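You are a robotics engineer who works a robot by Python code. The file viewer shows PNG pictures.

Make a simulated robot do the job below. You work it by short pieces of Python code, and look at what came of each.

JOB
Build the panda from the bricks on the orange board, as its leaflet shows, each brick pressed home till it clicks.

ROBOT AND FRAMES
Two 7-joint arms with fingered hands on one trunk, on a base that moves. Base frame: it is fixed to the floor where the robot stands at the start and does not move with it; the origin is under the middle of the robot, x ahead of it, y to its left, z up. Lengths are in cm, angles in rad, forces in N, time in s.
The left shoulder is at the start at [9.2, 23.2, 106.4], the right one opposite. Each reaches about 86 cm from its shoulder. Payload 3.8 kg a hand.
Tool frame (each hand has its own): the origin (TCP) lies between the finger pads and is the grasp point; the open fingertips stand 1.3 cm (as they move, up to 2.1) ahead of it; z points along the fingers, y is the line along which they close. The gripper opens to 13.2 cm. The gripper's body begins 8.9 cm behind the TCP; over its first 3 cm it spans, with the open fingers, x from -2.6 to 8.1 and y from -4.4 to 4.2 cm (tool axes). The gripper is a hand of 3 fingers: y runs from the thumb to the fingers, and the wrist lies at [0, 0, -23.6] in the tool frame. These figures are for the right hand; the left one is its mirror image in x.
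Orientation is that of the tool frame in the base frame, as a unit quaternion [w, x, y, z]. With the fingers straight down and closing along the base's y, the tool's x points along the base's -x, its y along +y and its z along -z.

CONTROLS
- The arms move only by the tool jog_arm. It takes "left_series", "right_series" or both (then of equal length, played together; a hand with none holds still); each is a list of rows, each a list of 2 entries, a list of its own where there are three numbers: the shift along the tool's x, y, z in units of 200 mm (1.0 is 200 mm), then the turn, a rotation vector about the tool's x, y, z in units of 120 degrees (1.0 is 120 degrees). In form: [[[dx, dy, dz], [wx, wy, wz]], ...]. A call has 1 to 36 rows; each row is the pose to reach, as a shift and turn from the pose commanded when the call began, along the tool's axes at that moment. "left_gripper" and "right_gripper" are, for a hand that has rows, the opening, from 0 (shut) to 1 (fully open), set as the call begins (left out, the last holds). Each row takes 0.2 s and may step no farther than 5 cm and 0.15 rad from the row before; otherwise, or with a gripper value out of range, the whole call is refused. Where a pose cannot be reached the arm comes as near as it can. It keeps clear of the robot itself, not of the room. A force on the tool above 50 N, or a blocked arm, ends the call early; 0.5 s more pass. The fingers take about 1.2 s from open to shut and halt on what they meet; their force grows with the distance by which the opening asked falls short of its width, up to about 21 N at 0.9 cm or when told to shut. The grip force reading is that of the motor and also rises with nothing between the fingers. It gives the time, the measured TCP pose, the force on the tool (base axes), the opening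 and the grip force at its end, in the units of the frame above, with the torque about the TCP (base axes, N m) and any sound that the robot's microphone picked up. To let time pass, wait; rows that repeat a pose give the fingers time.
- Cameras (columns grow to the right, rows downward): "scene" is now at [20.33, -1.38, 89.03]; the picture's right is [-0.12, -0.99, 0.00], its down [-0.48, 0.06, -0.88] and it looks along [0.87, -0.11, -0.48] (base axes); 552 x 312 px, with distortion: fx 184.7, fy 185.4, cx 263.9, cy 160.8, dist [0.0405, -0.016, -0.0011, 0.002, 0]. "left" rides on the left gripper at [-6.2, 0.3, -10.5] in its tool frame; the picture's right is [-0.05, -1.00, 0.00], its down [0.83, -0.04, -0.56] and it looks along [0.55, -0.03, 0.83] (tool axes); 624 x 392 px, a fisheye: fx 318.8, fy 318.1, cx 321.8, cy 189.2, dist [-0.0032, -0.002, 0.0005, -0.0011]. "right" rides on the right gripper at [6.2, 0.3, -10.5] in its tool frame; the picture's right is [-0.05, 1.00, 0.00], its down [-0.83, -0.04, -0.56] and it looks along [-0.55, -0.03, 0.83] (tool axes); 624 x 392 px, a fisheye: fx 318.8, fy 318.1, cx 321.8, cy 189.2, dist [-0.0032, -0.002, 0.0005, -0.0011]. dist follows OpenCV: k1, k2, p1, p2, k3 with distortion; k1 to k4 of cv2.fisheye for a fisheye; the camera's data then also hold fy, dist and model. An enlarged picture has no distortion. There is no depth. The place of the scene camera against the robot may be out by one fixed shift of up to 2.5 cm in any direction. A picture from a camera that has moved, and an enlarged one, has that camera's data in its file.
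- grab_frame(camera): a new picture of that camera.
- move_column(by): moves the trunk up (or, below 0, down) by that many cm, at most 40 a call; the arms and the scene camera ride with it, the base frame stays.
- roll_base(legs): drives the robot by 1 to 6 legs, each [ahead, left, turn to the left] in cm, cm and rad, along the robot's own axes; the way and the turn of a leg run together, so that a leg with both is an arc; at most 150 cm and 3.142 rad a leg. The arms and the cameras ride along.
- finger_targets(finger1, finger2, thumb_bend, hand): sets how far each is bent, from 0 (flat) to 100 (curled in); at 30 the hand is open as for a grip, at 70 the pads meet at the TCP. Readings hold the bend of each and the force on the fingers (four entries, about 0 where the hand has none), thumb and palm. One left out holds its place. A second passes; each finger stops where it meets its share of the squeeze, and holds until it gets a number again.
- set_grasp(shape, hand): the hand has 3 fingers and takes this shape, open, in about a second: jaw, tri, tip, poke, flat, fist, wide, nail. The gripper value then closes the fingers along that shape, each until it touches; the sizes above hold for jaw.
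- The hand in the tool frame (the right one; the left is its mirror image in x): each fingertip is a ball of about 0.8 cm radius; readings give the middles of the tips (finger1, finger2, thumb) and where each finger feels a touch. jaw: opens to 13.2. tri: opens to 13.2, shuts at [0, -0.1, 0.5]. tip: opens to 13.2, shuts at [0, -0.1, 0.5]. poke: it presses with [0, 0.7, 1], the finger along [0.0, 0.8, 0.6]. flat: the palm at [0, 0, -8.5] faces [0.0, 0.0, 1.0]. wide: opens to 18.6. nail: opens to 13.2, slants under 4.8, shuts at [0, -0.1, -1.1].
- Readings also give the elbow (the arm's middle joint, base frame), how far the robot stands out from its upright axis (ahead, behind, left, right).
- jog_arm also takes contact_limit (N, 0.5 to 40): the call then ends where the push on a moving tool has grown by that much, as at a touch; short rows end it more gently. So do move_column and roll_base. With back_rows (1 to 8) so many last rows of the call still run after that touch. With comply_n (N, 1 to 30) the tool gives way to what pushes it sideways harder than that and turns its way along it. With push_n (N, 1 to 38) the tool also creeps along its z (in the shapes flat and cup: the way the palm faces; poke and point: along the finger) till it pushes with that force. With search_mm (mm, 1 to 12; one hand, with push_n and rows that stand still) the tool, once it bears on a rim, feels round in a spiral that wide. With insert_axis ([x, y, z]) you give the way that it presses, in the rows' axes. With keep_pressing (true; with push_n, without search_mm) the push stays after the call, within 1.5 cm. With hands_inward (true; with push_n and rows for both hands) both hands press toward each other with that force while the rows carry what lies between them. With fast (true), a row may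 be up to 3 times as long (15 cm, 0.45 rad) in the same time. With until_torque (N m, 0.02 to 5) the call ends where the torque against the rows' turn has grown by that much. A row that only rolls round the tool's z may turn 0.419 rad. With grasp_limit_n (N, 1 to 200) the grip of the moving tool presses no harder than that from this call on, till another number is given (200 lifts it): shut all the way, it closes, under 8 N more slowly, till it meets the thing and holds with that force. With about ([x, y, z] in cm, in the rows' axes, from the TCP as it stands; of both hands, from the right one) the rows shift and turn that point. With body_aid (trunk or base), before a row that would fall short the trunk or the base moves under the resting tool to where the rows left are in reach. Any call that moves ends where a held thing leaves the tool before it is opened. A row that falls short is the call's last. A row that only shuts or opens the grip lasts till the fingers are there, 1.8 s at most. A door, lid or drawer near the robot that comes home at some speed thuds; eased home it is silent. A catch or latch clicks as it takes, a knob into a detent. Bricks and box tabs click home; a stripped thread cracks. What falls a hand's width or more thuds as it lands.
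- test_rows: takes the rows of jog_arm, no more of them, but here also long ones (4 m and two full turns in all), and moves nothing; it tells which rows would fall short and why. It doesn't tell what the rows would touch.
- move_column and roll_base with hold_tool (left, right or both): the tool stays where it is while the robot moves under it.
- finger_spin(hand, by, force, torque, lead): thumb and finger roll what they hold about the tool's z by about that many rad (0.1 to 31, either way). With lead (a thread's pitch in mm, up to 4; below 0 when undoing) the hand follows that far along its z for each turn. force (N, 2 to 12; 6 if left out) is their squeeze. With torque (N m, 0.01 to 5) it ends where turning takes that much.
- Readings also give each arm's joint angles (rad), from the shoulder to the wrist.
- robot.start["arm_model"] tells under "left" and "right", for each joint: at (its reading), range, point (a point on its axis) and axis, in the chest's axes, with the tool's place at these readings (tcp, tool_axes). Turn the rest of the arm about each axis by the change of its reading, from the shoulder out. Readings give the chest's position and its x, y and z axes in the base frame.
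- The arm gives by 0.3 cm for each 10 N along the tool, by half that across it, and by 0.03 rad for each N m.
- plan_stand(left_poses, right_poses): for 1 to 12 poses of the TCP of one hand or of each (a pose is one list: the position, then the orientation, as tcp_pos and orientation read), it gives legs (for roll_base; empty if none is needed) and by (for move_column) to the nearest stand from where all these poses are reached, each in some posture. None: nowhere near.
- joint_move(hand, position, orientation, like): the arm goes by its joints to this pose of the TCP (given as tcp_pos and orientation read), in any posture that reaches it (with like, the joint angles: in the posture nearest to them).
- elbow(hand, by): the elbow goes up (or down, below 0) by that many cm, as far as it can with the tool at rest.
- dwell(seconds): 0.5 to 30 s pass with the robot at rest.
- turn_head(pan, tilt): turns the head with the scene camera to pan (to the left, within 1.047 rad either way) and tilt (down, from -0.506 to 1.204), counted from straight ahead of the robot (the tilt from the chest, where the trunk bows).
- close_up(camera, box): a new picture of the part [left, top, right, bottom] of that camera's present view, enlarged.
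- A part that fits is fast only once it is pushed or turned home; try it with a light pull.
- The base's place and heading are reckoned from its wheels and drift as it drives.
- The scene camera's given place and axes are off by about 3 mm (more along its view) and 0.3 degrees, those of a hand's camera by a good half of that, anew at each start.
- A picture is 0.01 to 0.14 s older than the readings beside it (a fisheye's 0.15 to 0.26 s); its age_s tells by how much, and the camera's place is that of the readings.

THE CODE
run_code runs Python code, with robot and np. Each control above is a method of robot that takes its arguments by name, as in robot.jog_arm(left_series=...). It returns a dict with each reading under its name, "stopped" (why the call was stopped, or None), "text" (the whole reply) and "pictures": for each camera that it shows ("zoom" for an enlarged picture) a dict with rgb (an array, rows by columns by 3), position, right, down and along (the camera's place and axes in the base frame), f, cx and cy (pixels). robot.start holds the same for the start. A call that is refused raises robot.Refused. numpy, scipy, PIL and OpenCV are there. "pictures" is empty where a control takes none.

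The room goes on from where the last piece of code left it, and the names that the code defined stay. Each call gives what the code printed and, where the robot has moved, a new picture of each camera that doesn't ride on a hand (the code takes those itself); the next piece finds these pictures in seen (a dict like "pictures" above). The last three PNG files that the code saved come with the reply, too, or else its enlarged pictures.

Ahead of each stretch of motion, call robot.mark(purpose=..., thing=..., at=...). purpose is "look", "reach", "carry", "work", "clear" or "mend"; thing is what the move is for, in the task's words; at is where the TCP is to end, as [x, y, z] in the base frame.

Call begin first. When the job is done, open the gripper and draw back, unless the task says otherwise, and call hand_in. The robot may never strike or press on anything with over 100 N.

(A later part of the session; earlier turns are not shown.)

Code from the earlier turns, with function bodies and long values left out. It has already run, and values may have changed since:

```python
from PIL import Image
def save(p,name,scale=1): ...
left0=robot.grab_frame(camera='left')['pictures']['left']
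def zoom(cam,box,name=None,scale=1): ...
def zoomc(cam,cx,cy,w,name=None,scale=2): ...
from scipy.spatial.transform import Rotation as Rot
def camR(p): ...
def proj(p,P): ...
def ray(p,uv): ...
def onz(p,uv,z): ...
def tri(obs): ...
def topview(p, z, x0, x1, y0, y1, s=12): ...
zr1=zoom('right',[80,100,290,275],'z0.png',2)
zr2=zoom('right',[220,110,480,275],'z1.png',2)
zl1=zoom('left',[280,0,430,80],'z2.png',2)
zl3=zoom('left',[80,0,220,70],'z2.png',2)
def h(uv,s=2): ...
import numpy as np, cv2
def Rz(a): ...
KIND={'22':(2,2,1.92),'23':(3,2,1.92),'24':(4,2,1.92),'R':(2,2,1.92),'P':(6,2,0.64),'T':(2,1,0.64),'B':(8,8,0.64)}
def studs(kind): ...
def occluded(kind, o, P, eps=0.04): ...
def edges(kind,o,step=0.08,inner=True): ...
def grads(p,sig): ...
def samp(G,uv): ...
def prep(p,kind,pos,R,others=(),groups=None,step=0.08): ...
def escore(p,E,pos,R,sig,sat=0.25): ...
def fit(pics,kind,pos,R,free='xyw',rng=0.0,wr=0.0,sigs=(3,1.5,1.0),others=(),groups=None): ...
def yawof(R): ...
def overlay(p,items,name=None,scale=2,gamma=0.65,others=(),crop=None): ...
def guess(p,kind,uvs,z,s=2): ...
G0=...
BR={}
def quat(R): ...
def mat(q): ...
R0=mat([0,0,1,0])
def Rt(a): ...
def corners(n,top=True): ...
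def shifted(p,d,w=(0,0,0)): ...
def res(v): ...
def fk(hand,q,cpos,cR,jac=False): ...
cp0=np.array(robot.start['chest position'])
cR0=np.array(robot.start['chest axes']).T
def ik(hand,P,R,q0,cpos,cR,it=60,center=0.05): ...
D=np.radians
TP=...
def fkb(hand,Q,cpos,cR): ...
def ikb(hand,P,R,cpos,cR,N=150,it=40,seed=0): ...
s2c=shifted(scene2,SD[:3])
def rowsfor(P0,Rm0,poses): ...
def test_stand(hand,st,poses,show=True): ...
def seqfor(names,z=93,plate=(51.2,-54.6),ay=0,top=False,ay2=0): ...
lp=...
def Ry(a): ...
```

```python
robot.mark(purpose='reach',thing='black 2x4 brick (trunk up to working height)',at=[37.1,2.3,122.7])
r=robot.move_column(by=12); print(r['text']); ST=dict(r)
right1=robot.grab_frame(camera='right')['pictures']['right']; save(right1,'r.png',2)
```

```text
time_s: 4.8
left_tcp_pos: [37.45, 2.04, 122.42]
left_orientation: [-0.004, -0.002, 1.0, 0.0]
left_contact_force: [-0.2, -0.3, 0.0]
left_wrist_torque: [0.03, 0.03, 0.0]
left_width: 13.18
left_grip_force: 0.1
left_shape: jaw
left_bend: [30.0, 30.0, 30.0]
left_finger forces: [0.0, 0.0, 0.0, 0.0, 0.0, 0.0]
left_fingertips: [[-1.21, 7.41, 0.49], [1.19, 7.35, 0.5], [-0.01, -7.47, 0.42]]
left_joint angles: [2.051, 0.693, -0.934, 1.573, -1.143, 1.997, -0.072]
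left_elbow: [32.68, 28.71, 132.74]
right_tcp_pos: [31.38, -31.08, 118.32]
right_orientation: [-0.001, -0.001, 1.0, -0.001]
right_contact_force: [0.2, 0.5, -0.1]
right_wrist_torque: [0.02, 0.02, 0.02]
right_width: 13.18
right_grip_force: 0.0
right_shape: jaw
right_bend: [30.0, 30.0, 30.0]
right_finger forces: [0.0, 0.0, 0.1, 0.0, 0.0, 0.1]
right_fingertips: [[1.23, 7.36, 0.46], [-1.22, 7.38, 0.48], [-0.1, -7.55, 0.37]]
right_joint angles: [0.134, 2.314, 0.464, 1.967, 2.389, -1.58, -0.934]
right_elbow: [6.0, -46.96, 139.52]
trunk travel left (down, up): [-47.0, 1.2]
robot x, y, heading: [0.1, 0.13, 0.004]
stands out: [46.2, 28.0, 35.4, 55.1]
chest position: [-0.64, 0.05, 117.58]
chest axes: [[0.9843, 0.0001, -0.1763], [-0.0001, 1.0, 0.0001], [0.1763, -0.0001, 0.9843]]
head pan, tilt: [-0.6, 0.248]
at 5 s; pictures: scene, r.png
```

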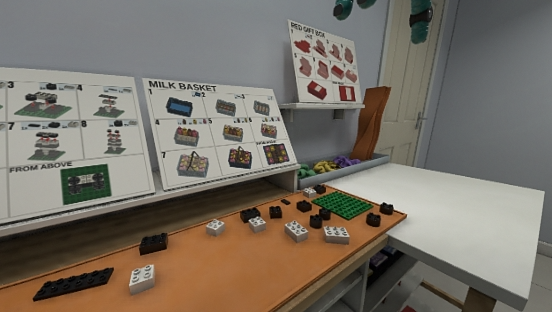

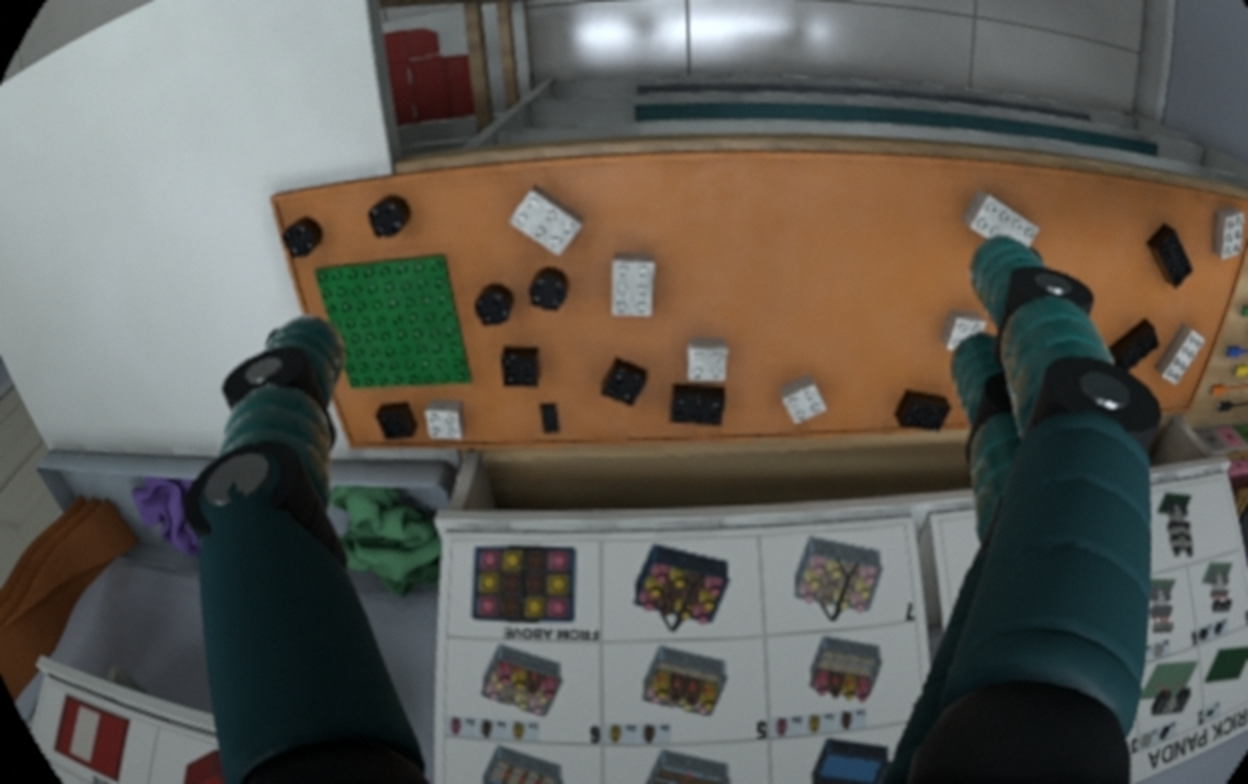

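```python
scene3=robot.grab_frame(camera='scene')['pictures']['scene']
for st in [(3,-25,-.6),(1,-24,-.7),(0,-23,-.8),(0,-21,-1.0)]:
    print('==',st)
    for names,ay in ((['K24a'],90),(['W24b'],90),(['W23c'],90),(['W24a','K23b'],60),(['K22c','Rd','W23b','W22b'],0)):
        r_=test_stand('left',st,seqfor(names,ay=ay,top=True),False); print(names,r_['text'].split('\n')[0][:150])
```

```text
== (3, -25, -0.6)
['K24a'] every row is in reach
['W24b'] every row is in reach
['W23c'] every row is in reach
['W24a', 'K23b'] left hand would fall short: row 2, 4, 5, 6, 9 (row 2: joint 2, 4 at its end (1 is at the shoulder); short by 4.4 cm and 0.157 rad; another posture of 
['K22c', 'Rd', 'W23b', 'W22b'] left hand would fall short: row 2, 3, 4 (row 2: the arm is stretched; short by 1.2 cm and 0.0 rad; another posture of the arm reaches the last pose; w
== (1, -24, -0.7)
['K24a'] every row is in reach
['W24b'] every row is in reach
['W23c'] left hand would fall short: row 7 (row 7: joint 1, 2 at its end (1 is at the shoulder); short by 20.4 cm and 0.314 rad; another posture of the arm rea
['W24a', 'K23b'] left hand would fall short: row 2, 4, 5, 6, 9 (row 2: joint 2, 4 at its end (1 is at the shoulder); short by 3.3 cm and 0.105 rad; another posture of 
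['K22c', 'Rd', 'W23b', 'W22b'] left hand would fall short: row 2, 3, 4 (row 2: the arm is stretched; short by 0.8 cm and 0.0 rad; another posture of the arm reaches the last pose; w
== (0, -23, -0.8)
['K24a'] left hand would fall short: row 3, 6 (row 3: joint 2 at its end (1 is at the shoulder); short by 10.6 cm and 0.297 rad; another posture of the arm rea
['W24b'] every row is in reach
['W23c'] left hand would fall short: row 3, 6, 7 (row 3: joint 2 at its end (1 is at the shoulder); short by 19.5 cm and 0.419 rad; another posture of the arm 
['W24a', 'K23b'] left hand would fall short: row 2, 3, 4, 5, 6, 9 (row 2: joint 2, 4 at its end (1 is at the shoulder); short by 6.5 cm and 0.227 rad; another posture 
['K22c', 'Rd', 'W23b', 'W22b'] left hand would fall short: row 3 (row 3: the arm is stretched; short by 3.6 cm and 0.0 rad; another posture of the arm reaches the last pose; with bo
== (0, -21, -1.0)
['K24a'] left hand would fall short: row 3, 4, 6, 7 (row 3: joint 2 at its end (1 is at the shoulder); short by 23.2 cm and 0.646 rad; another posture of the a
['W24b'] left hand would fall short: row 7 (row 7: joint 1, 2 at its end (1 is at the shoulder); short by 8.0 cm and 0.122 rad; another posture of the arm reac
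['W23c'] left hand would fall short: row 3, 4, 6, 7 (row 3: joint 2 at its end (1 is at the shoulder); short by 32.5 cm and 0.698 rad; another posture of the a
['W24a', 'K23b'] left hand would fall short: row 2, 3, 4, 5, 6, 9 (row 2: joint 2, 4 at its end (1 is at the shoulder); short by 14.6 cm and 0.506 rad; another posture
['K22c', 'Rd', 'W23b', 'W22b'] every row is in reach
at 5 s; pictures: scene
```

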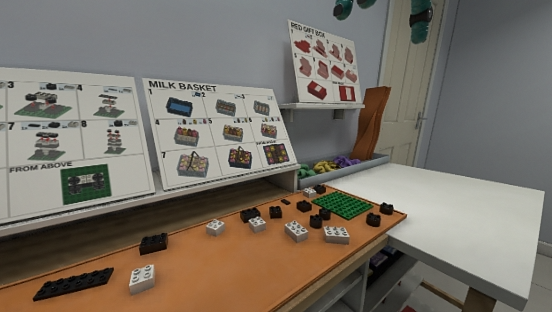

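```python
for st in [(3,-29,-.55),(3,-29,-.65),(5,-30,-.5),(1,-29,-.6),(3,-32,-.55)]:
    print('==',st, np.round(Rz(st[2])@[3.5,24,0]+[st[0],st[1],0],1))
    for names,ay in ((['K24a'],90),(['W24b'],90),(['W23c'],90),(['W24a','K23b'],60),(['P','W22c'],60),(['K22c','Rd','W23b','W22b'],0)):
        r_=test_stand('left',st,seqfor(names,ay=ay,top=False),False); print(names,r_['text'].split('\n')[0][:130])
left1=robot.grab_frame(camera='left')['pictures']['left']; save(left1,'l.png',2)
print(scene3['position'])
```

```text
== (3, -29, -0.55) [ 18.5 -10.4   0. ]
['K24a'] every row is in reach
['W24b'] every row is in reach
['W23c'] every row is in reach
['W24a', 'K23b'] every row is in reach
['P', 'W22c'] every row is in reach
['K22c', 'Rd', 'W23b', 'W22b'] every row is in reach
== (3, -29, -0.65) [ 20.3 -12.    0. ]
['K24a'] every row is in reach
['W24b'] every row is in reach
['W23c'] left hand would fall short: row 7 (row 7: joint 1, 2 at its end (1 is at the shoulder); short by 19.2 cm and 0.314 rad; another po
['W24a', 'K23b'] left hand would fall short: row 2, 4, 5, 6, 9 (row 2: joint 2, 4 at its end (1 is at the shoulder); short by 7.6 cm and 0.262 rad;
['P', 'W22c'] every row is in reach
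['K22c', 'Rd', 'W23b', 'W22b'] every row is in reach
== (5, -30, -0.5) [ 19.6 -10.6   0. ]
['K24a'] every row is in reach
['W24b'] every row is in reach
['W23c'] every row is in reach
['W24a', 'K23b'] left hand would fall short: row 4, 5, 6, 9 (row 4: joint 2, 4 at its end (1 is at the shoulder); short by 1.2 cm and 0.0 rad; anot
['P', 'W22c'] every row is in reach
['K22c', 'Rd', 'W23b', 'W22b'] every row is in reach
== (1, -29, -0.6) [ 17.4 -11.2   0. ]
['K24a'] every row is in reach
['W24b'] every row is in reach
['W23c'] every row is in reach
['W24a', 'K23b'] every row is in reach
['P', 'W22c'] every row is in reach
['K22c', 'Rd', 'W23b', 'W22b'] left hand would fall short: row 3 (row 3: the arm is stretched; short by 1.1 cm and 0.0 rad; another posture of the arm reaches th
== (3, -32, -0.55) [ 18.5 -13.4   0. ]
['K24a'] every row is in reach
['W24b'] every row is in reach
['W23c'] every row is in reach
['W24a', 'K23b'] every row is in reach
['P', 'W22c'] every row is in reach
['K22c', 'Rd', 'W23b', 'W22b'] every row is in reach
[ 20.61  -6.65 107.21]
at 5 s; pictures: scene, l.png
```

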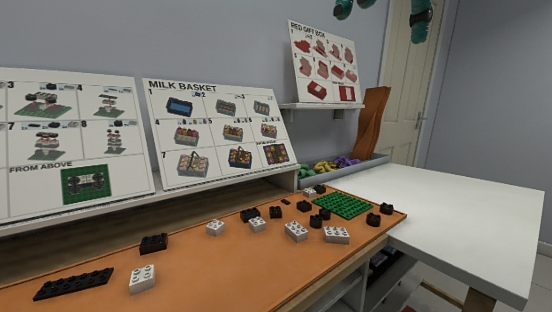

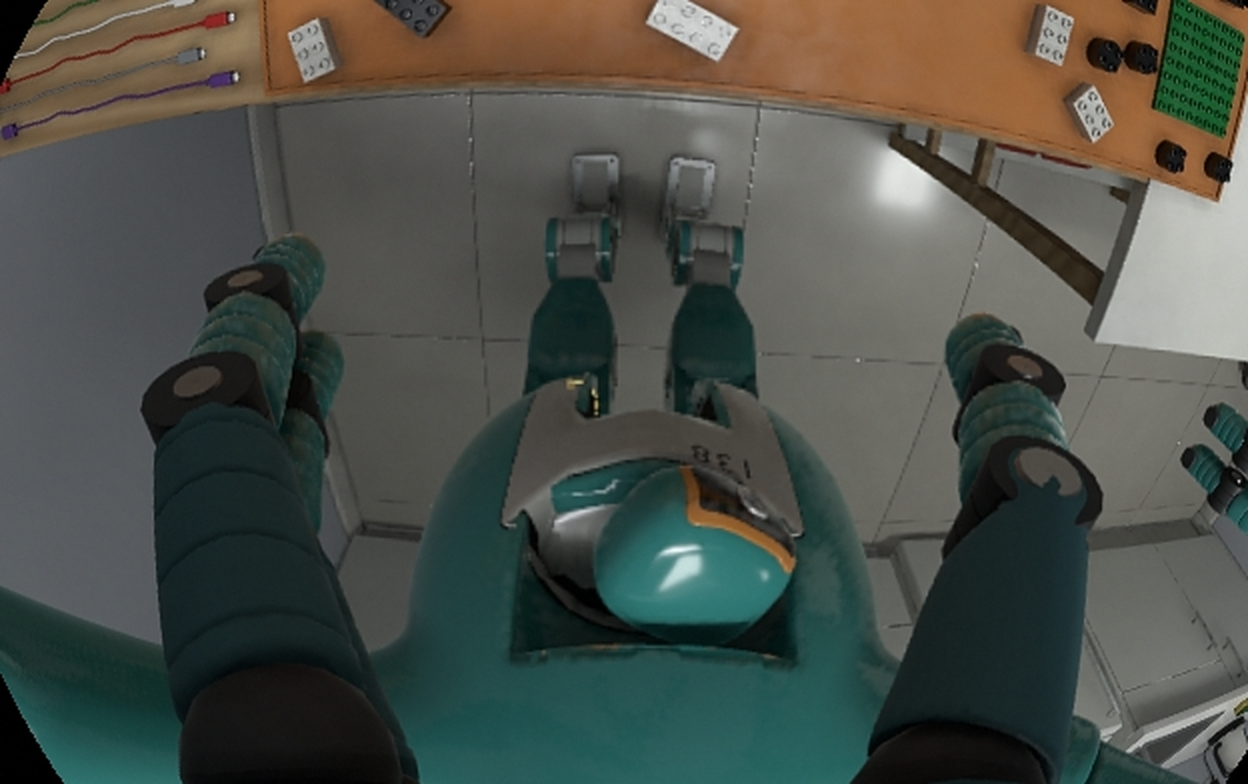

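```python
for z in (80,85,90,95,100):
    print(z,np.round(onz(left1,[h((575,380)),h((712,381)),h((760,400)),h((830,480)),h((868,560)),h((1087,336))],z)[:,:2],1).tolist())
# the same belly features before the trunk rose, in chest coordinates
def inchest(p,cpos,cR):
    q={k:v for k,v in p.items() if not isinstance(k,tuple)}; q['position']=cR.T@(p['position']-cpos)
    for k in('right','down','along'): q[k]=cR.T@p[k]
    return q
cp1=np.array(ST['chest position']);cR1=np.array(ST['chest axes']).T
a=inchest(left0,cp0,cR0);b=inchest(left1,cp1,cR1)
for u0,u1 in (((512,467),(502,524)),((793,474),(803,535)),((516,553),(511,655)),((790,560),(794,662))):
    X,e=tri([(a,h(u0)),(b,h(u1))]); print(np.round(cR1@X+cp1,1),e)
print(tri([(left0,h((1142,395))),(left1,h((1087,336))),(s2c,h((1368,515),2.5))]))
```

```text
80 [[7.2, 7.3], [7.8, -6.5], [5.7, -11.8], [-5.6, -22.2], [-20.6, -31.7], [16.3, -50.1]]
85 [[10.6, 6.9], [11.2, -5.6], [9.2, -10.4], [-0.9, -19.9], [-14.6, -28.5], [18.9, -45.2]]
90 [[14.1, 6.4], [14.6, -4.8], [12.8, -9.1], [3.7, -17.6], [-8.5, -25.3], [21.5, -40.2]]
95 [[17.5, 5.9], [17.9, -4.0], [16.4, -7.8], [8.4, -15.2], [-2.4, -22.0], [24.0, -35.2]]
100 [[21.0, 5.5], [21.3, -3.1], [20.0, -6.4], [13.0, -12.9], [3.6, -18.8], [26.6, -30.3]]
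[ 13.5   9.9 105.7] [array([0.6, 0.1]), array([-0.6, -0. ])]
[ 14.   -9.3 106.3] [array([ 0.4, -0. ]), array([-0.4, -0. ])]
[ 11.9   8.2 114.4] [array([0.4, 0. ]), array([-0.4, -0. ])]
[ 12.1  -7.6 114.6] [array([ 1.9, -0.2]), array([-2., -0.])]
(array([ 16.19614161, -49.45474343,  80.79806437]), [array([1. , 2.9]), array([-0.4,  2. ]), array([-10.9,   2.5])])
at 5 s; pictures: none, as the robot has not moved
```

```python
LOG=[]
def upd(r):
    global ST
    ST={k:v for k,v in r.items() if k!='pictures'}; LOG.append(ST); return r
def cur(hand='left'): return np.array(ST[hand+'_tcp_pos'],float),mat(ST[hand+'_orientation'])
def tyaw(R): return yawof(R@R0.T)
def brief(r=None,hand='left'):
    r=r or ST; P,R=np.array(r[hand+'_tcp_pos']),mat(r[hand+'_orientation'])
    print('t',r['time_s'],'P',P,'yaw',round(np.degrees(tyaw(R)),2),'zax',np.round(R[:2,2],3),'F',r[hand+'_contact_force'],'T',r[hand+'_wrist_torque'],'w',r[hand+'_width'],'gf',r[hand+'_grip_force'],'q',np.round(r[hand+'_joint angles'],2).tolist(),'el',r[hand+'_elbow'],'ch',r['chest position'])
    print('   tips',r[hand+'_fingertips'],'ff',r[hand+'_finger forces'],'stopped:',r['stopped'])
    known=set(robot.start.keys())
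    ex={k:v for k,v in r.items() if k not in known and k!='pictures'}
    if ex: print('   extra',ex)
    ls=[l for l in r['text'].split('\n') if l.split(':')[0] not in known and l.split(':')[0] not in ex]
    if ls: print('   text',ls)
def rounded(pts,rad):
    pts=[np.array(p,float) for p in pts]; out=[pts[0]]
    for i in range(1,len(pts)-1):
        a,b,c=pts[i-1],pts[i],pts[i+1]; la=np.linalg.norm(b-a);lc=np.linalg.norm(c-b)
        if la<1e-6 or lc<1e-6: continue
        r_=rad[i-1] if np.ndim(rad) else rad
        ra=min(r_,la*(1 if i==1 else .5));rc=min(r_,lc*(1 if i==len(pts)-2 else .5))
        p0=b+(a-b)/la*ra;p2=b+(c-b)/lc*rc
        for t in np.linspace(0,1,16): out.append((1-t)**2*p0+2*t*(1-t)*b+t*t*p2)
    out.append(pts[-1]); out=np.array(out); s=np.r_[0,np.cumsum(np.linalg.norm(np.diff(out,axis=0),axis=1))]
    return out,s
def plan(pts,Rend,dyaw=None,rad=6,vmax=4.6,win=(0.,1.),hand='left',start=None,acc=1.3):
    P0,Rs=start or cur(hand); C,s=rounded([P0]+list(pts),rad); L=s[-1]
    if dyaw is None: dyaw=(tyaw(Rend)-tyaw(Rs)+np.pi)%(2*np.pi)-np.pi
    rest=Rot.from_matrix(Rend@(Rz(dyaw)@Rs).T).as_rotvec(); ang=abs(dyaw)+np.linalg.norm(rest)
    u=np.linspace(0,1,600); Pp=np.stack([np.interp(u*L,s,C[:,k]) for k in range(3)],1)
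    w=np.clip((u-win[0])/(win[1]-win[0]),0,1); w=0.5*w+0.5*(w*w*(3-2*w))
    dl=np.maximum(np.linalg.norm(np.diff(Pp,axis=0),axis=1)/vmax,np.diff(w)*ang/0.14); dl=np.maximum(dl,1e-9); m=np.r_[0,np.cumsum(dl)]; M=m[-1]
    a=acc/vmax
    for n in range(2,200):
        v=np.minimum(1,np.minimum((np.arange(n)+.7)*a,(n-np.arange(n)-.3)*a))
        if v.sum()>=M: break
    mm=np.cumsum(v)/v.sum()*M; uu=np.interp(mm,m,u); poses=[]
    for x in uu:
        ww=np.interp(x,u,w); poses.append((np.array([np.interp(x,u,Pp[:,k]) for k in range(3)]),Rot.from_rotvec(rest*ww).as_matrix()@Rz(dyaw*ww)@Rs))
    return poses
def run(poses,hand='left',grip=None,test=True,**kw):
    P0,Rs=cur(hand); n=len(poses); k=int(np.ceil(n/36)); r=None
    for c in np.array_split(np.arange(n),k):
        rows=rowsfor(P0,Rs,[poses[i] for i in c]); a={hand+'_series':rows}
        if test:
            t=robot.test_rows(**a)
            if 'every row is in reach' not in t['text']: print('NOT RUN',t['text']); return None
        if grip is not None: a[hand+'_gripper']=float(grip); grip=None
        r=upd(robot.jog_arm(**a,**kw)); P0,Rs=poses[c[-1]]
        if r['stopped']: break
    return r
def go(pts,Rend,grip=None,kw={},**k):
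    poses=plan(pts,Rend,**k); r=run(poses,grip=grip,**kw)
    if r: brief(r)
    return r
def look(P,size,cam='left'):
    # enlarged picture round the point P, about size cm wide
    p=robot.grab_frame(camera=cam)['pictures'][cam]; uv=proj(p,P)[0]; d=np.linalg.norm(np.array(P)-p['position'])
    w=size/d*p['f']/2; Hh,Ww=p['rgb'].shape[:2]; hh=w if cam!='scene' else w*Hh/Ww
    box=[max(0,uv[0]-w),max(0,uv[1]-hh),min(Ww,uv[0]+w),min(Hh,uv[1]+hh)]
    z=robot.close_up(camera=cam,box=[float(b) for b in box])['pictures']['zoom']; z['tcp']=cur('left'); z['cam']=cam
    return z
k,pos,R=BR['W22c']
robot.mark(purpose='reach',thing='white 2x2 brick',at=[float(pos[0]),float(pos[1]),83.9])
r=go([[pos[0],pos[1],97],[pos[0],pos[1],88.5]],Rt(yawof(R)+np.pi/2),grip=0.42,rad=8,win=(0,.85))
z=look(pos+[0,0,1.5],8); ZZ=[z]
p2,R2,s=fit([z],k,pos,R,rng=1.0,wr=.14,sigs=(6,3,1.5,1)); print(p2,np.degrees(yawof(R2)),s)
overlay(z,[(k,p2,R2)],'z0.png')
zs=look(cur()[0]+[0,0,3],34,'scene'); save(zs,'z1.png',2.4)
```

```text
t 7.7 P [51.87 -3.13 89.01] yaw -7.0 zax [0.01  0.001] F [0.2, -0.2, 0.2] T [-0.02, -0.03, 0.01] w 5.46 gf 0.0 q [1.7, 0.38, -1.44, 1.15, -1.54, 1.4, -0.58] el [36.19, 21.64, 117.24] ch [-0.69, -0.02, 117.47]
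   tips [[-1.15, 3.52, 0.56], [1.2, 3.62, 0.62], [0.1, -3.7, 0.49]] ff [0.0, 0.0, 0.0, 0.0, 0.1, 0.0] stopped: None
   extra {"left joints allow a turn about the tool's z of": [2.269, -3.665]}
[52.17426286 -3.05056491 81.25      ] -96.90961151539072 0.3396792114051323
at 8 s; pictures: scene, z0.png, z1.png
```

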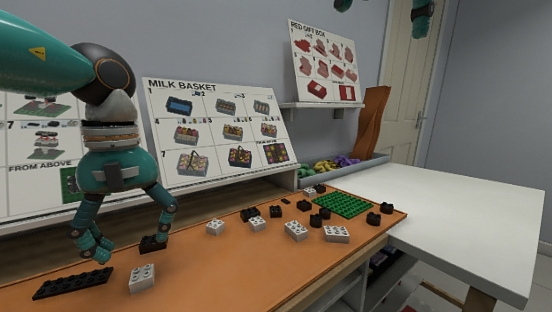

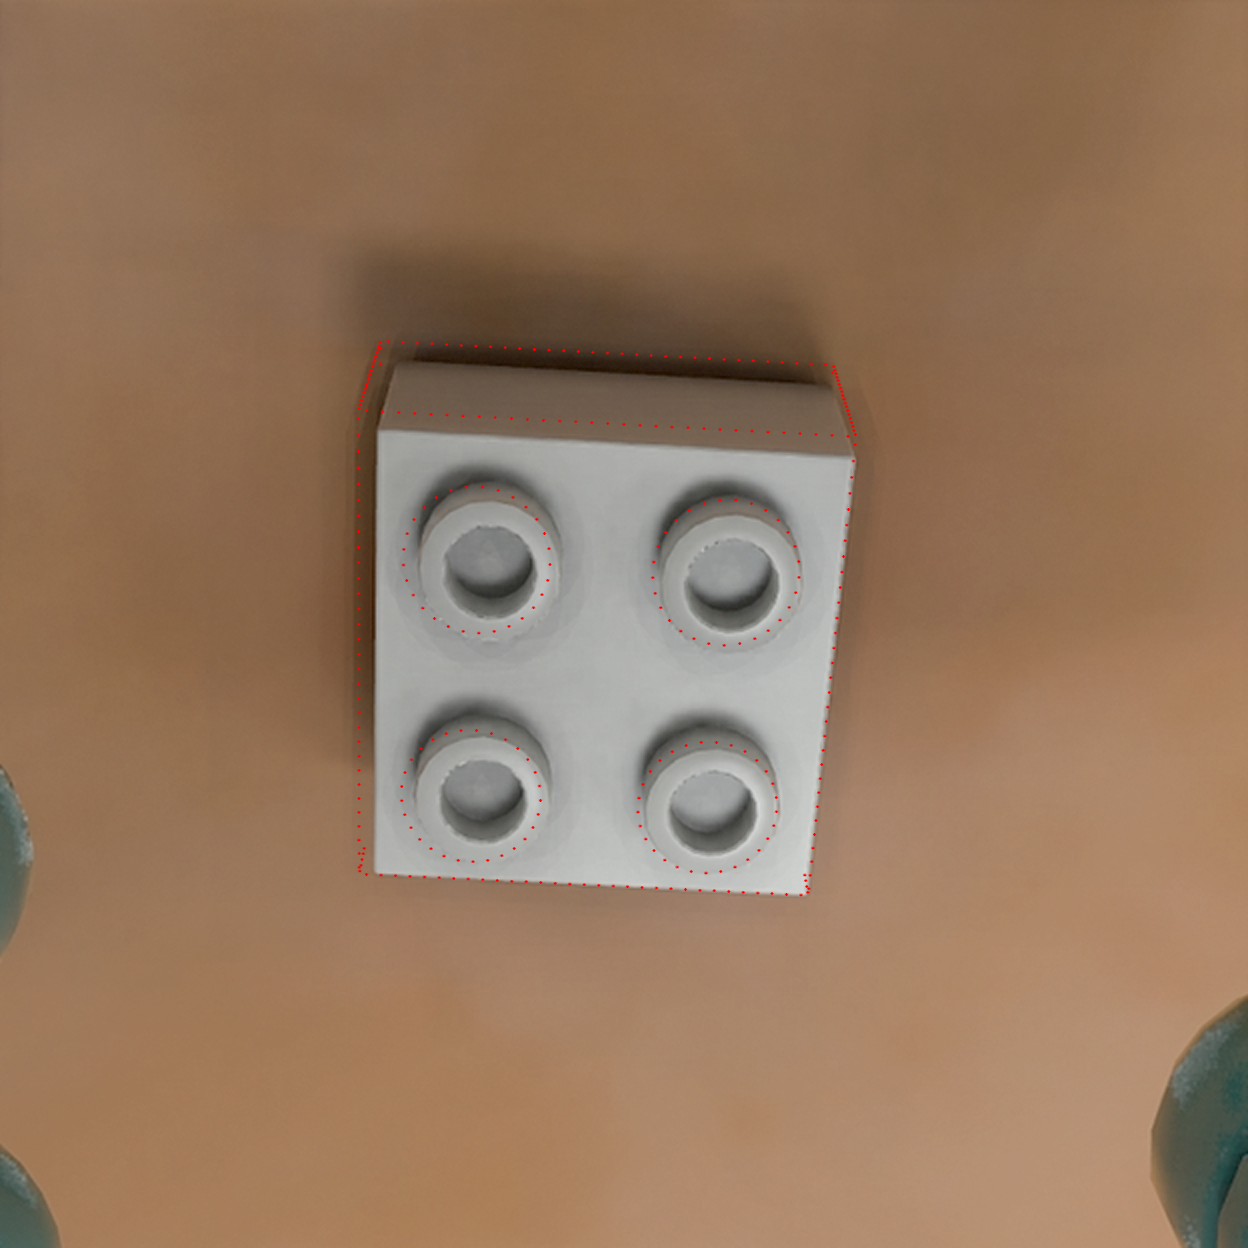

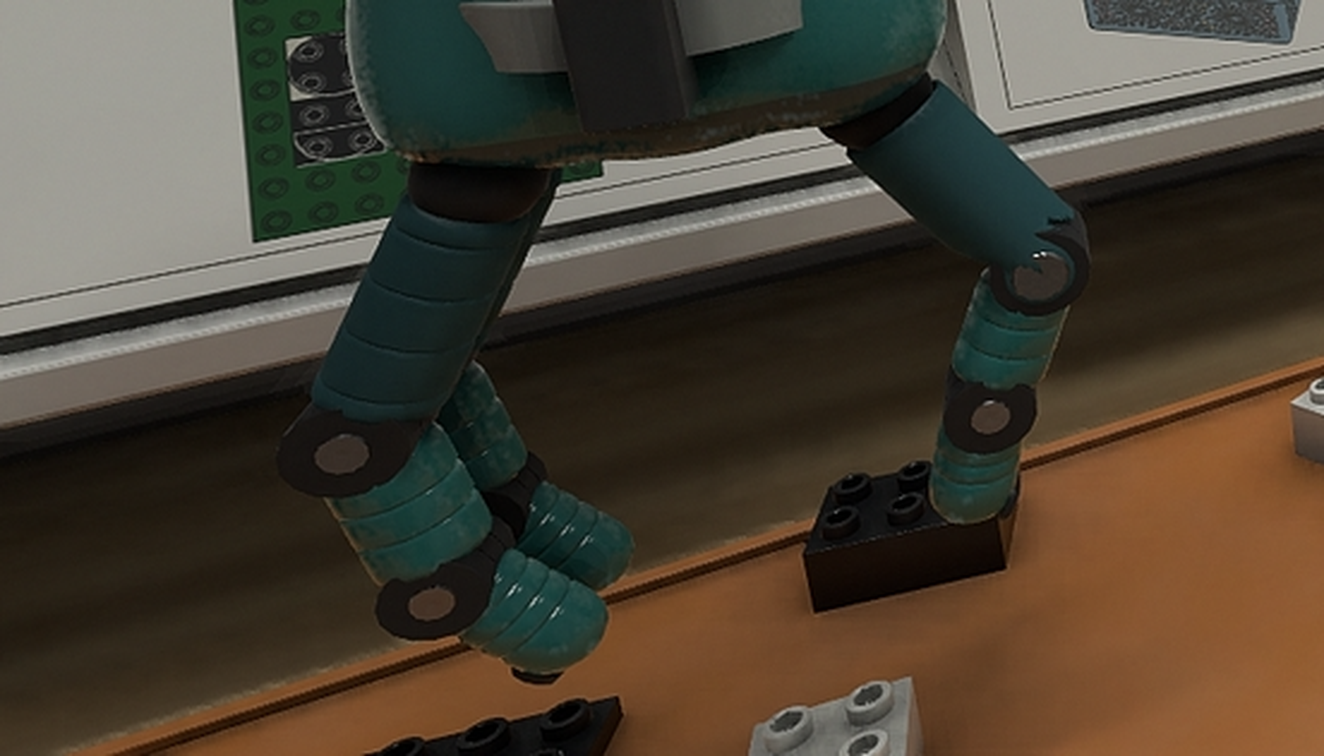

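```python
def fitdepth(p,kind,pos,R,dzs=(-1.2,-.9,-.6,-.3,0,.3),rng=.36,**k):
    best=None; o=np.asarray(p['position']); H=KIND[kind][2]
    for dz in dzs:
        c=pos+[0,0,H]; c2=o+(c-o)*(c[2]+dz-o[2])/(c[2]-o[2])
        r_=fit([p],kind,c2-[0,0,H],R,free='xyw',rng=rng,sigs=(4,2),**k)
        if best is None or r_[2]>best[2]: best=r_
    return fit([p],kind,best[0],best[1],free='xyzw',sigs=(2,1.2,.8),**k)
p3,R3,s=fitdepth(z,'22',p2,R2); print(p3,np.degrees(yawof(R3)),s)
res_={}
for n in ('P','K23b','W24a'):
    k,pos,R=BR[n]; zz=look(pos+[0,0,1],11); 
    a=fit([zz],k,pos+[0,0,-.5],R,rng=1.0,wr=.07,sigs=(5,3)); a=fitdepth(zz,k,a[0],a[1],dzs=(-.6,-.3,0,.3,.6)); res_[n]=(zz,a); print(n,a[0],np.degrees(yawof(a[1])),a[2])
o1=overlay(z,[('22',p3,R3)])[250:1000,250:1000]
ims=[o1]+[cv2.resize(overlay(zz,[(BR[n][0],a[0],a[1])]),(750,750),interpolation=cv2.INTER_AREA) for n,(zz,a) in res_.items()]
Image.fromarray(np.vstack([np.hstack(ims[:2]),np.hstack(ims[2:])])).save('z0.png')
```

```text
[51.89523502 -3.08524287 80.64067754] -97.16060389664004 0.5384246491392926
P [58.25179514  6.06487529 81.08729201] -103.94099116857544 0.509319131970929
K23b [60.95750301 -5.50344328 80.69832933] -103.83955078625588 0.6534219427780529
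W24a [41.37630428 -1.21095659 80.71537497] -115.50959378231924 0.5430763111758768
at 8 s; pictures: z0.png
```

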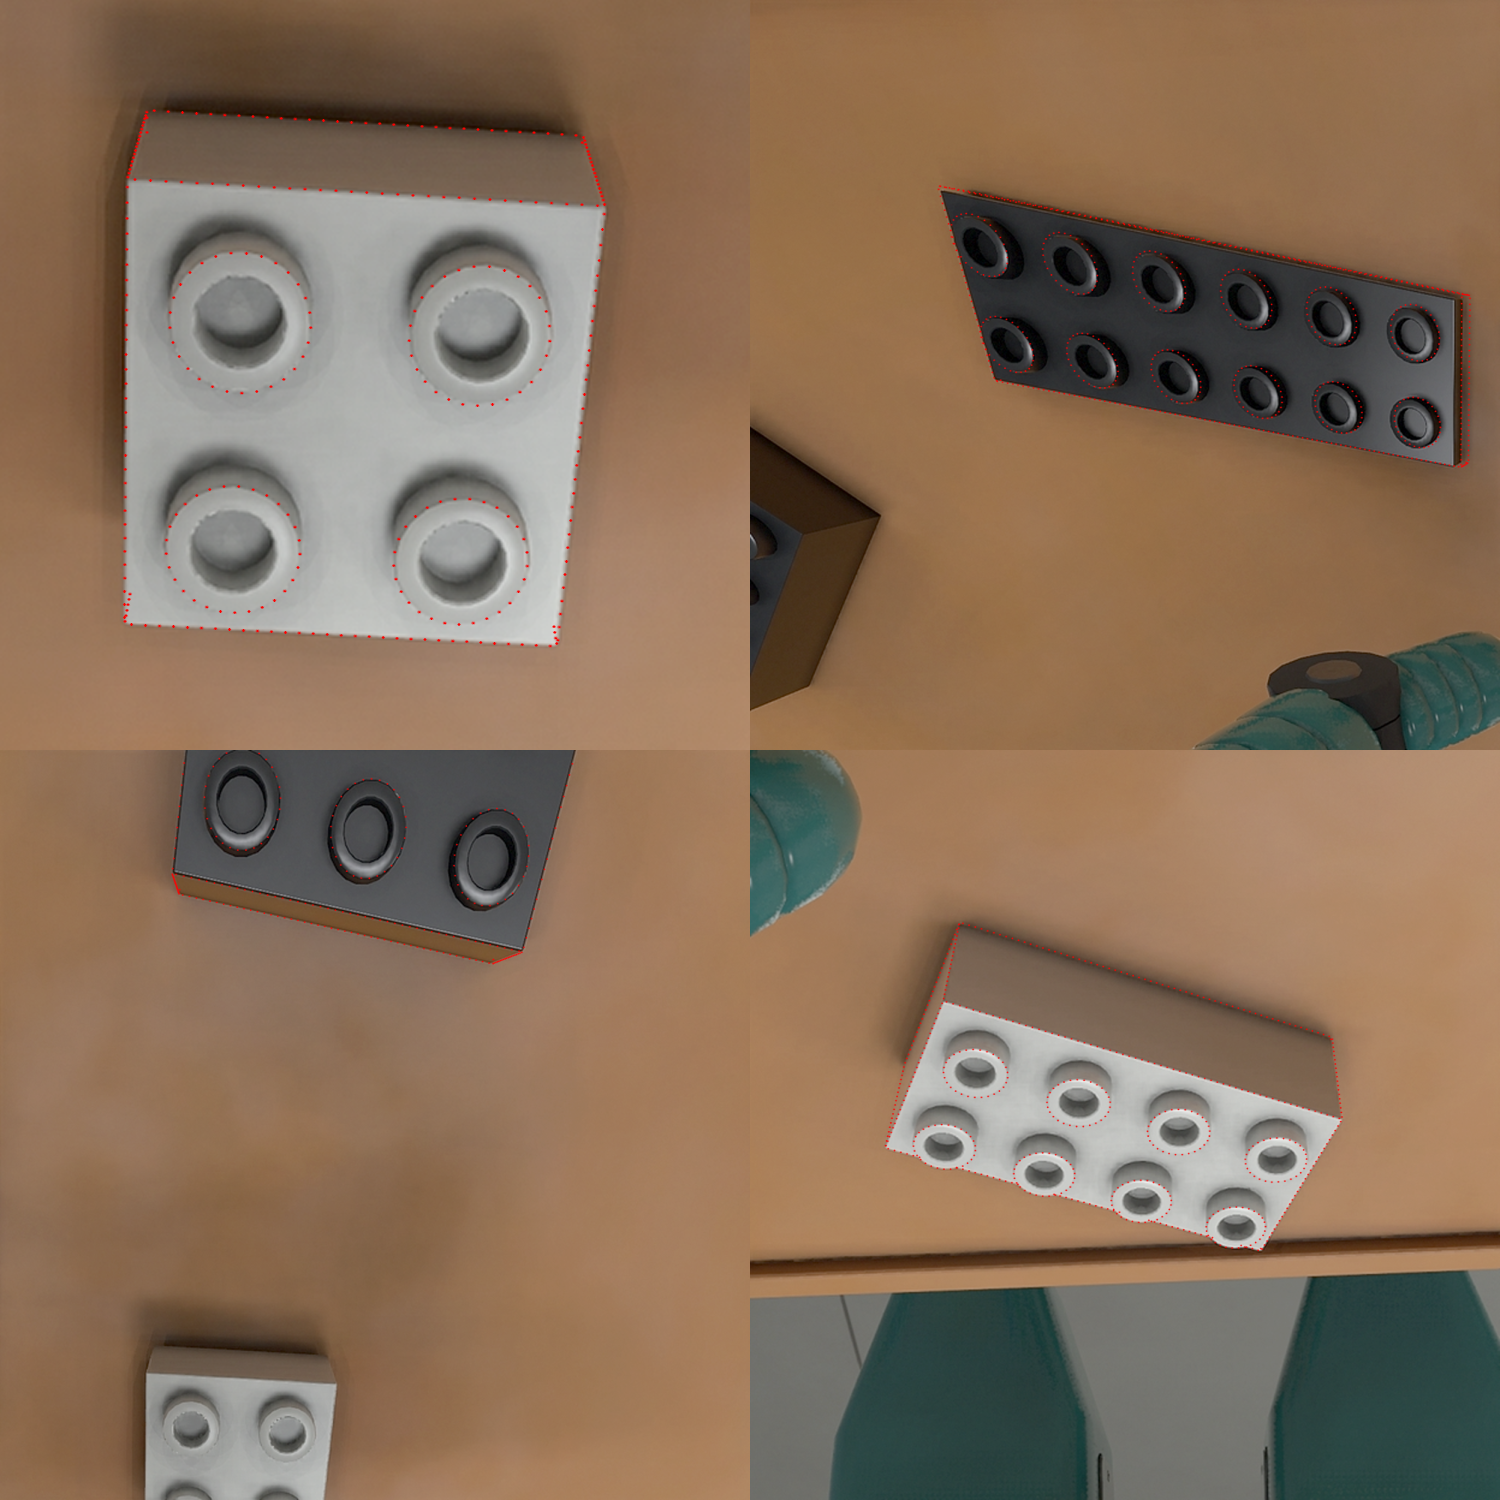

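```python
ZB=80.68
for nm,zz in (('W24a',zl1),('K24a',zl3),('W23c',zl3),('W23a',zr2),('W22a',zr2),('B',zr1)):
    k,pos,R=BR[nm]; a=fitdepth(zz,k,pos,R,rng=.12); print(nm,np.round(a[0],2),round(np.degrees(yawof(a[1])),1),round(a[2],2))
def tipsw(hand='left'):
    P,R=cur(hand); return np.array(ST[hand+'_fingertips'])@R.T+P
def ballring(p,c,r=0.8,n=60):
    d=c-p['position']; L=np.linalg.norm(d); d/=L; a=np.cross(d,[0,0,1.]); a/=np.linalg.norm(a); b=np.cross(d,a)
    t=np.arange(n)*2*np.pi/n; return proj(p,c-d*r*r/L+r*np.sqrt(1-r*r/L/L)*(np.outer(np.cos(t),a)+np.outer(np.sin(t),b)))
def drawtips(p,im,scale=2,tw=None):
    for c in (tipsw() if tw is None else tw):
        for u,v in (ballring(p,c)+.5)*scale-.5: cv2.circle(im,(int(u),int(v)),1,(255,255,0),-1)
    return im
zt=look(cur()[0],12); im=drawtips(zt,overlay(zt,[])); Image.fromarray(im).save('z0.png')
im=drawtips(left1,overlay(left1,[]),tw=np.array(robot.start['left_fingertips'])@mat([-0.004,-0.002,1.0,0.0]).T+[37.45,2.04,122.42]); Image.fromarray(im[150:650,100:1200]).save('z1.png')
print(cur()[1].T@(zt['position']-cur()[0]))
```

```text
W24a [41.63 -1.57 80.57] -115.5 0.58
K24a [43.86 21.03 80.61] -131.2 0.61
W23c [40.55 29.87 80.6 ] -163.4 0.58
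W23a [ 46.82 -32.93  80.97] -5.4 0.51
W22a [ 54.13 -26.94  81.11] 86.9 0.51
B [ 49.93 -54.93  80.72] 0.2 0.44
[ -6.10472088   0.39106945 -10.54933399]
at 8 s; pictures: z0.png, z1.png
```

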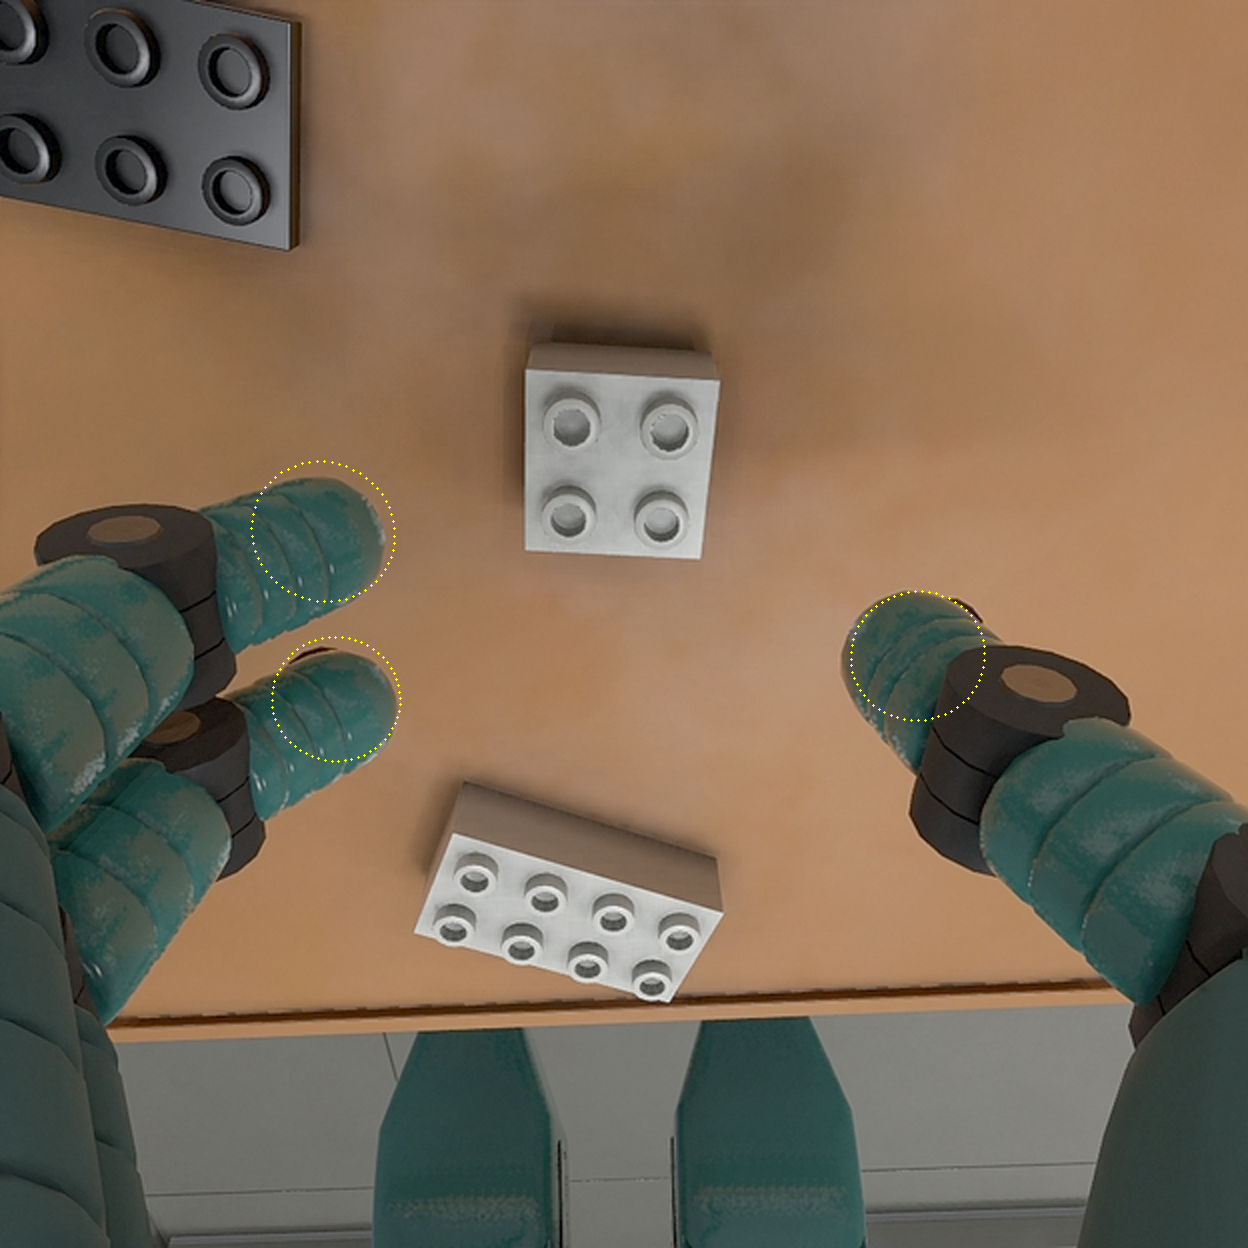

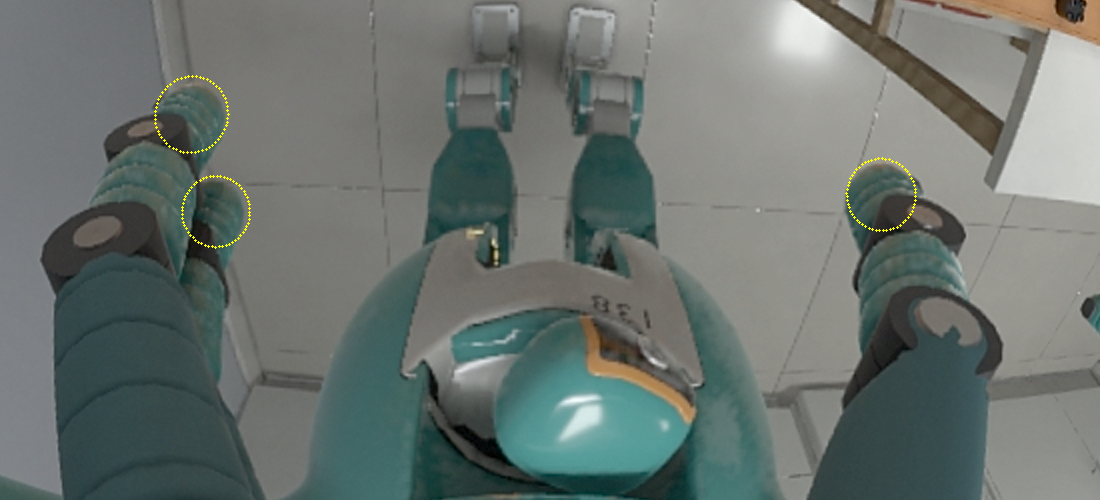

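```python
RCT=R0.T@camR(left0); PCT=np.array([-6.22,0.3,-10.52])
def toolfrom(p):
    R=camR(p)@RCT.T; return np.asarray(p['position'])-R@PCT,R
def curm():
    return toolfrom(robot.grab_frame(camera='left')['pictures']['left'])
print(toolfrom(left0)[0],toolfrom(left1)[0],toolfrom(zt)[0],np.round(Rot.from_matrix(toolfrom(zt)[1]@cur()[1].T).as_rotvec(),4))
def cur(hand='left'):
    if hand=='left': return curm()
    return np.array(ST[hand+'_tcp_pos'],float),mat(ST[hand+'_orientation'])
# remap
BR['W22c']=('22',p3,R3)
for n in ('K23b','W24a'): BR[n]=(BR[n][0],res_[n][1][0],res_[n][1][1])
zz,a=res_['P']; o=zz['position']; a=fit([zz],'P',o+(a[0]-o)*(ZB-o[2])/(a[0][2]-o[2]),a[1],rng=.3,sigs=(3,2,1)); BR['P']=('P',a[0],a[1]); print('P',a)
for n,(k,p,uv,z_) in G0.items():
    if n in('W24a',): continue
    k,pos,R=BR[n]; o=p['position']; H=KIND[k][2]; c=pos+[0,0,H]; c=o+(c-o)*(ZB+H-o[2])/(c[2]-o[2])
    a=fit([p],k,c-[0,0,H],R,sigs=(2,1.2,.8)); BR[n]=(k,a[0],a[1]); print(n,np.round(a[0],2),round(np.degrees(yawof(a[1])),1),round(a[2],2))
a=fit([zr1],'B',[49.93,-54.93,ZB],np.eye(3),sigs=(2,1.2,.8)); BR['B']=('B',a[0],a[1]); print(a[0])
# scene camera shift from the white brick
zw=look(BR['W22c'][1]+[0,0,1],22,'scene'); q=shifted(zw,[-1.2,.3,.9]); a=fit([q],'22',BR['W22c'][1],BR['W22c'][2],rng=1.2,sigs=(3,2,1)); print(a[0]-BR['W22c'][1],a[2])
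zsc=shifted(zs,np.array([-1.2,.3,.9])-(a[0]-BR['W22c'][1])); P,R=cur()
for nm,uv,x in (('fPIP',(343,453),2.0),('fDIP',(431,603),1.95),('ftip',(563,622),1.2),('fbase',(480,185),1.2),('tPIP',(1040,275),.9),('tDIP',(989,416),.85),('ttip',(975,483),0),('tbase',(890,115),0),('palm',(350,60),0),('palm',(945,30),0)):
    o=R.T@(zsc['position']-P); d=R.T@ray(zsc,h(uv,2.4))[0]; print(nm,np.round(o+d*(x-o[0])/d[0],2))
```

```text
[ 37.11   2.04 110.74] [ 37.3248176    2.07222673 122.48564832] [51.74641911 -3.02746776 89.04988787] [0.0005 0.0018 0.0011]
P (array([58.24582959,  6.34453323, 80.68      ]), array([[-0.24588338,  0.96929942,  0.        ],
       [-0.96929942, -0.24588338,  0.        ],
       [ 0.        ,  0.        ,  1.        ]]), np.float64(0.5764841273289235))
W23a [ 47.   -32.95  80.68] -5.4 0.51
W23b [ 40.95 -39.39  80.68] 49.1 0.52
W22a [ 54.5  -26.89  80.68] 86.9 0.5
W22b [ 59.26 -17.84  80.68] 117.5 0.5
W22d [ 60.13 -51.85  80.68] 83.3 0.52
K23a [ 59.4  -27.73  80.68] 82.1 0.58
K22a [ 56.58 -34.27  80.68] 61.6 0.6
K22b [ 54.51 -43.39  80.68] 85.5 0.6
K22c [ 60.17 -57.16  80.68] 95.7 0.54
Ra [ 46.99 -39.87  80.68] 72.1 0.57
Rb [ 48.15 -44.75  80.68] 100.7 0.59
Rc [ 39.35 -52.46  80.68] 97.6 0.59
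Rd [ 40.17 -61.26  80.68] 100.9 0.58
T [ 60.84 -41.62  80.68] -1.8 0.64
K24a [43.86 20.99 80.68] -131.2 0.61
W23c [40.55 29.81 80.68] -163.4 0.57
K24b [54.8  20.28 80.68] 130.4 0.61
W24b [55.72 29.04 80.68] 157.7 0.52
[ 49.95949842 -54.95303124  80.68      ]
[-0.2683779  -1.01662596  0.        ] 0.5011822108929695
fPIP [ 2.    5.48 -4.23]
fDIP [ 1.95  4.92 -0.88]
ftip [1.2  3.44 0.71]
fbase [ 1.2   3.12 -8.44]
tPIP [ 0.9  -5.47 -4.39]
tDIP [ 0.85 -4.14 -1.3 ]
ttip [ 0.   -3.63  0.77]
tbase [ 0.   -3.11 -8.19]
palm [  0.     4.8  -10.69]
palm [ 0.   -4.3  -9.86]
at 8 s; pictures: 154_zoom.png
```

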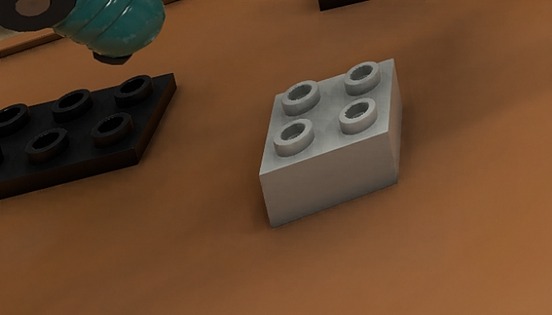

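```python
def ml(P): return [round(float(x),1) for x in P]
def still(n=1): return [[[0,0,0],[0,0,0]]]*n
k,pos,R=BR['W22c']; a=yawof(R)+np.pi/2
G=np.array([pos[0],pos[1],ZB+2.05])
robot.mark(purpose='reach',thing='white 2x2 brick',at=ml(G))
r=go([G],Rt(a),vmax=2.2,acc=.9,win=(0,.6))
print(cur()[0]-G, np.degrees(tyaw(cur()[1])-a))
r=upd(robot.jog_arm(left_series=still(2),left_gripper=0.0)); brief(r)
z=look(cur()[0],8); Pm,Rm=cur()
pb,Rb,s=fit([z],k,pos,R,free='xyzabw',rng=.3,sigs=(4,2,1.2,.8)); print(pb,np.degrees(yawof(Rb)),Rb[:,2],s,'in tool',Rm.T@(pb-Pm))
im=overlay(z,[(k,pb,Rb)]); Image.fromarray(im[200:1050,100:1150]).save('z0.png')
zs=look(Pm+[0,0,1],20,'scene'); save(zs,'z1.png',2)
```

```text
t 9.2 P [51.96 -3.26 82.69] yaw -7.45 zax [ 0.002 -0.004] F [0.0, -0.8, 0.3] T [0.03, 0.0, 0.0] w 5.46 gf 0.0 q [1.61, 0.3, -1.48, 1.04, -1.59, 1.32, -0.63] el [35.55, 20.5, 113.61] ch [-0.69, -0.01, 117.47]
   tips [[-1.15, 3.52, 0.56], [1.2, 3.62, 0.62], [0.1, -3.7, 0.49]] ff [0.0, 0.1, 0.1, 0.0, 0.0, 0.1] stopped: None
   extra {"left joints allow a turn about the tool's z of": [2.269, -3.665]}
[ 0.06548291 -0.24954226 -0.15799267] -0.1881837218075851
t 10.9 P [52.08 -3.24 82.6 ] yaw -7.22 zax [-0.002 -0.002] F [0.3, 1.8, 3.2] T [0.14, 0.01, 0.0] w 2.02 gf 20.7 q [1.61, 0.3, -1.48, 1.04, -1.59, 1.32, -0.63] el [35.55, 20.5, 113.61] ch [-0.69, 0.0, 117.46]
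   tips [[-1.22, 1.92, 0.43], [1.12, 1.95, 0.45], [0.06, -1.86, 0.46]] ff [0.0, 0.0, 0.1, 0.0, 0.1, 0.0] stopped: None
   extra {'left_mean force': [-0.02, 0.45, 1.6], 'right_mean force': [-0.01, 0.13, -0.06], "left joints allow a turn about the tool's z of": [2.269, -3.665]}
[52.08629491 -3.29458569 80.60522595] -97.54900871270964 [ 0.00176947 -0.00649762  0.99997732] 0.4567436195861359 in tool [-0.06431237 -0.13089643  2.04675511]
at 11 s; pictures: scene, z0.png, z1.png
```

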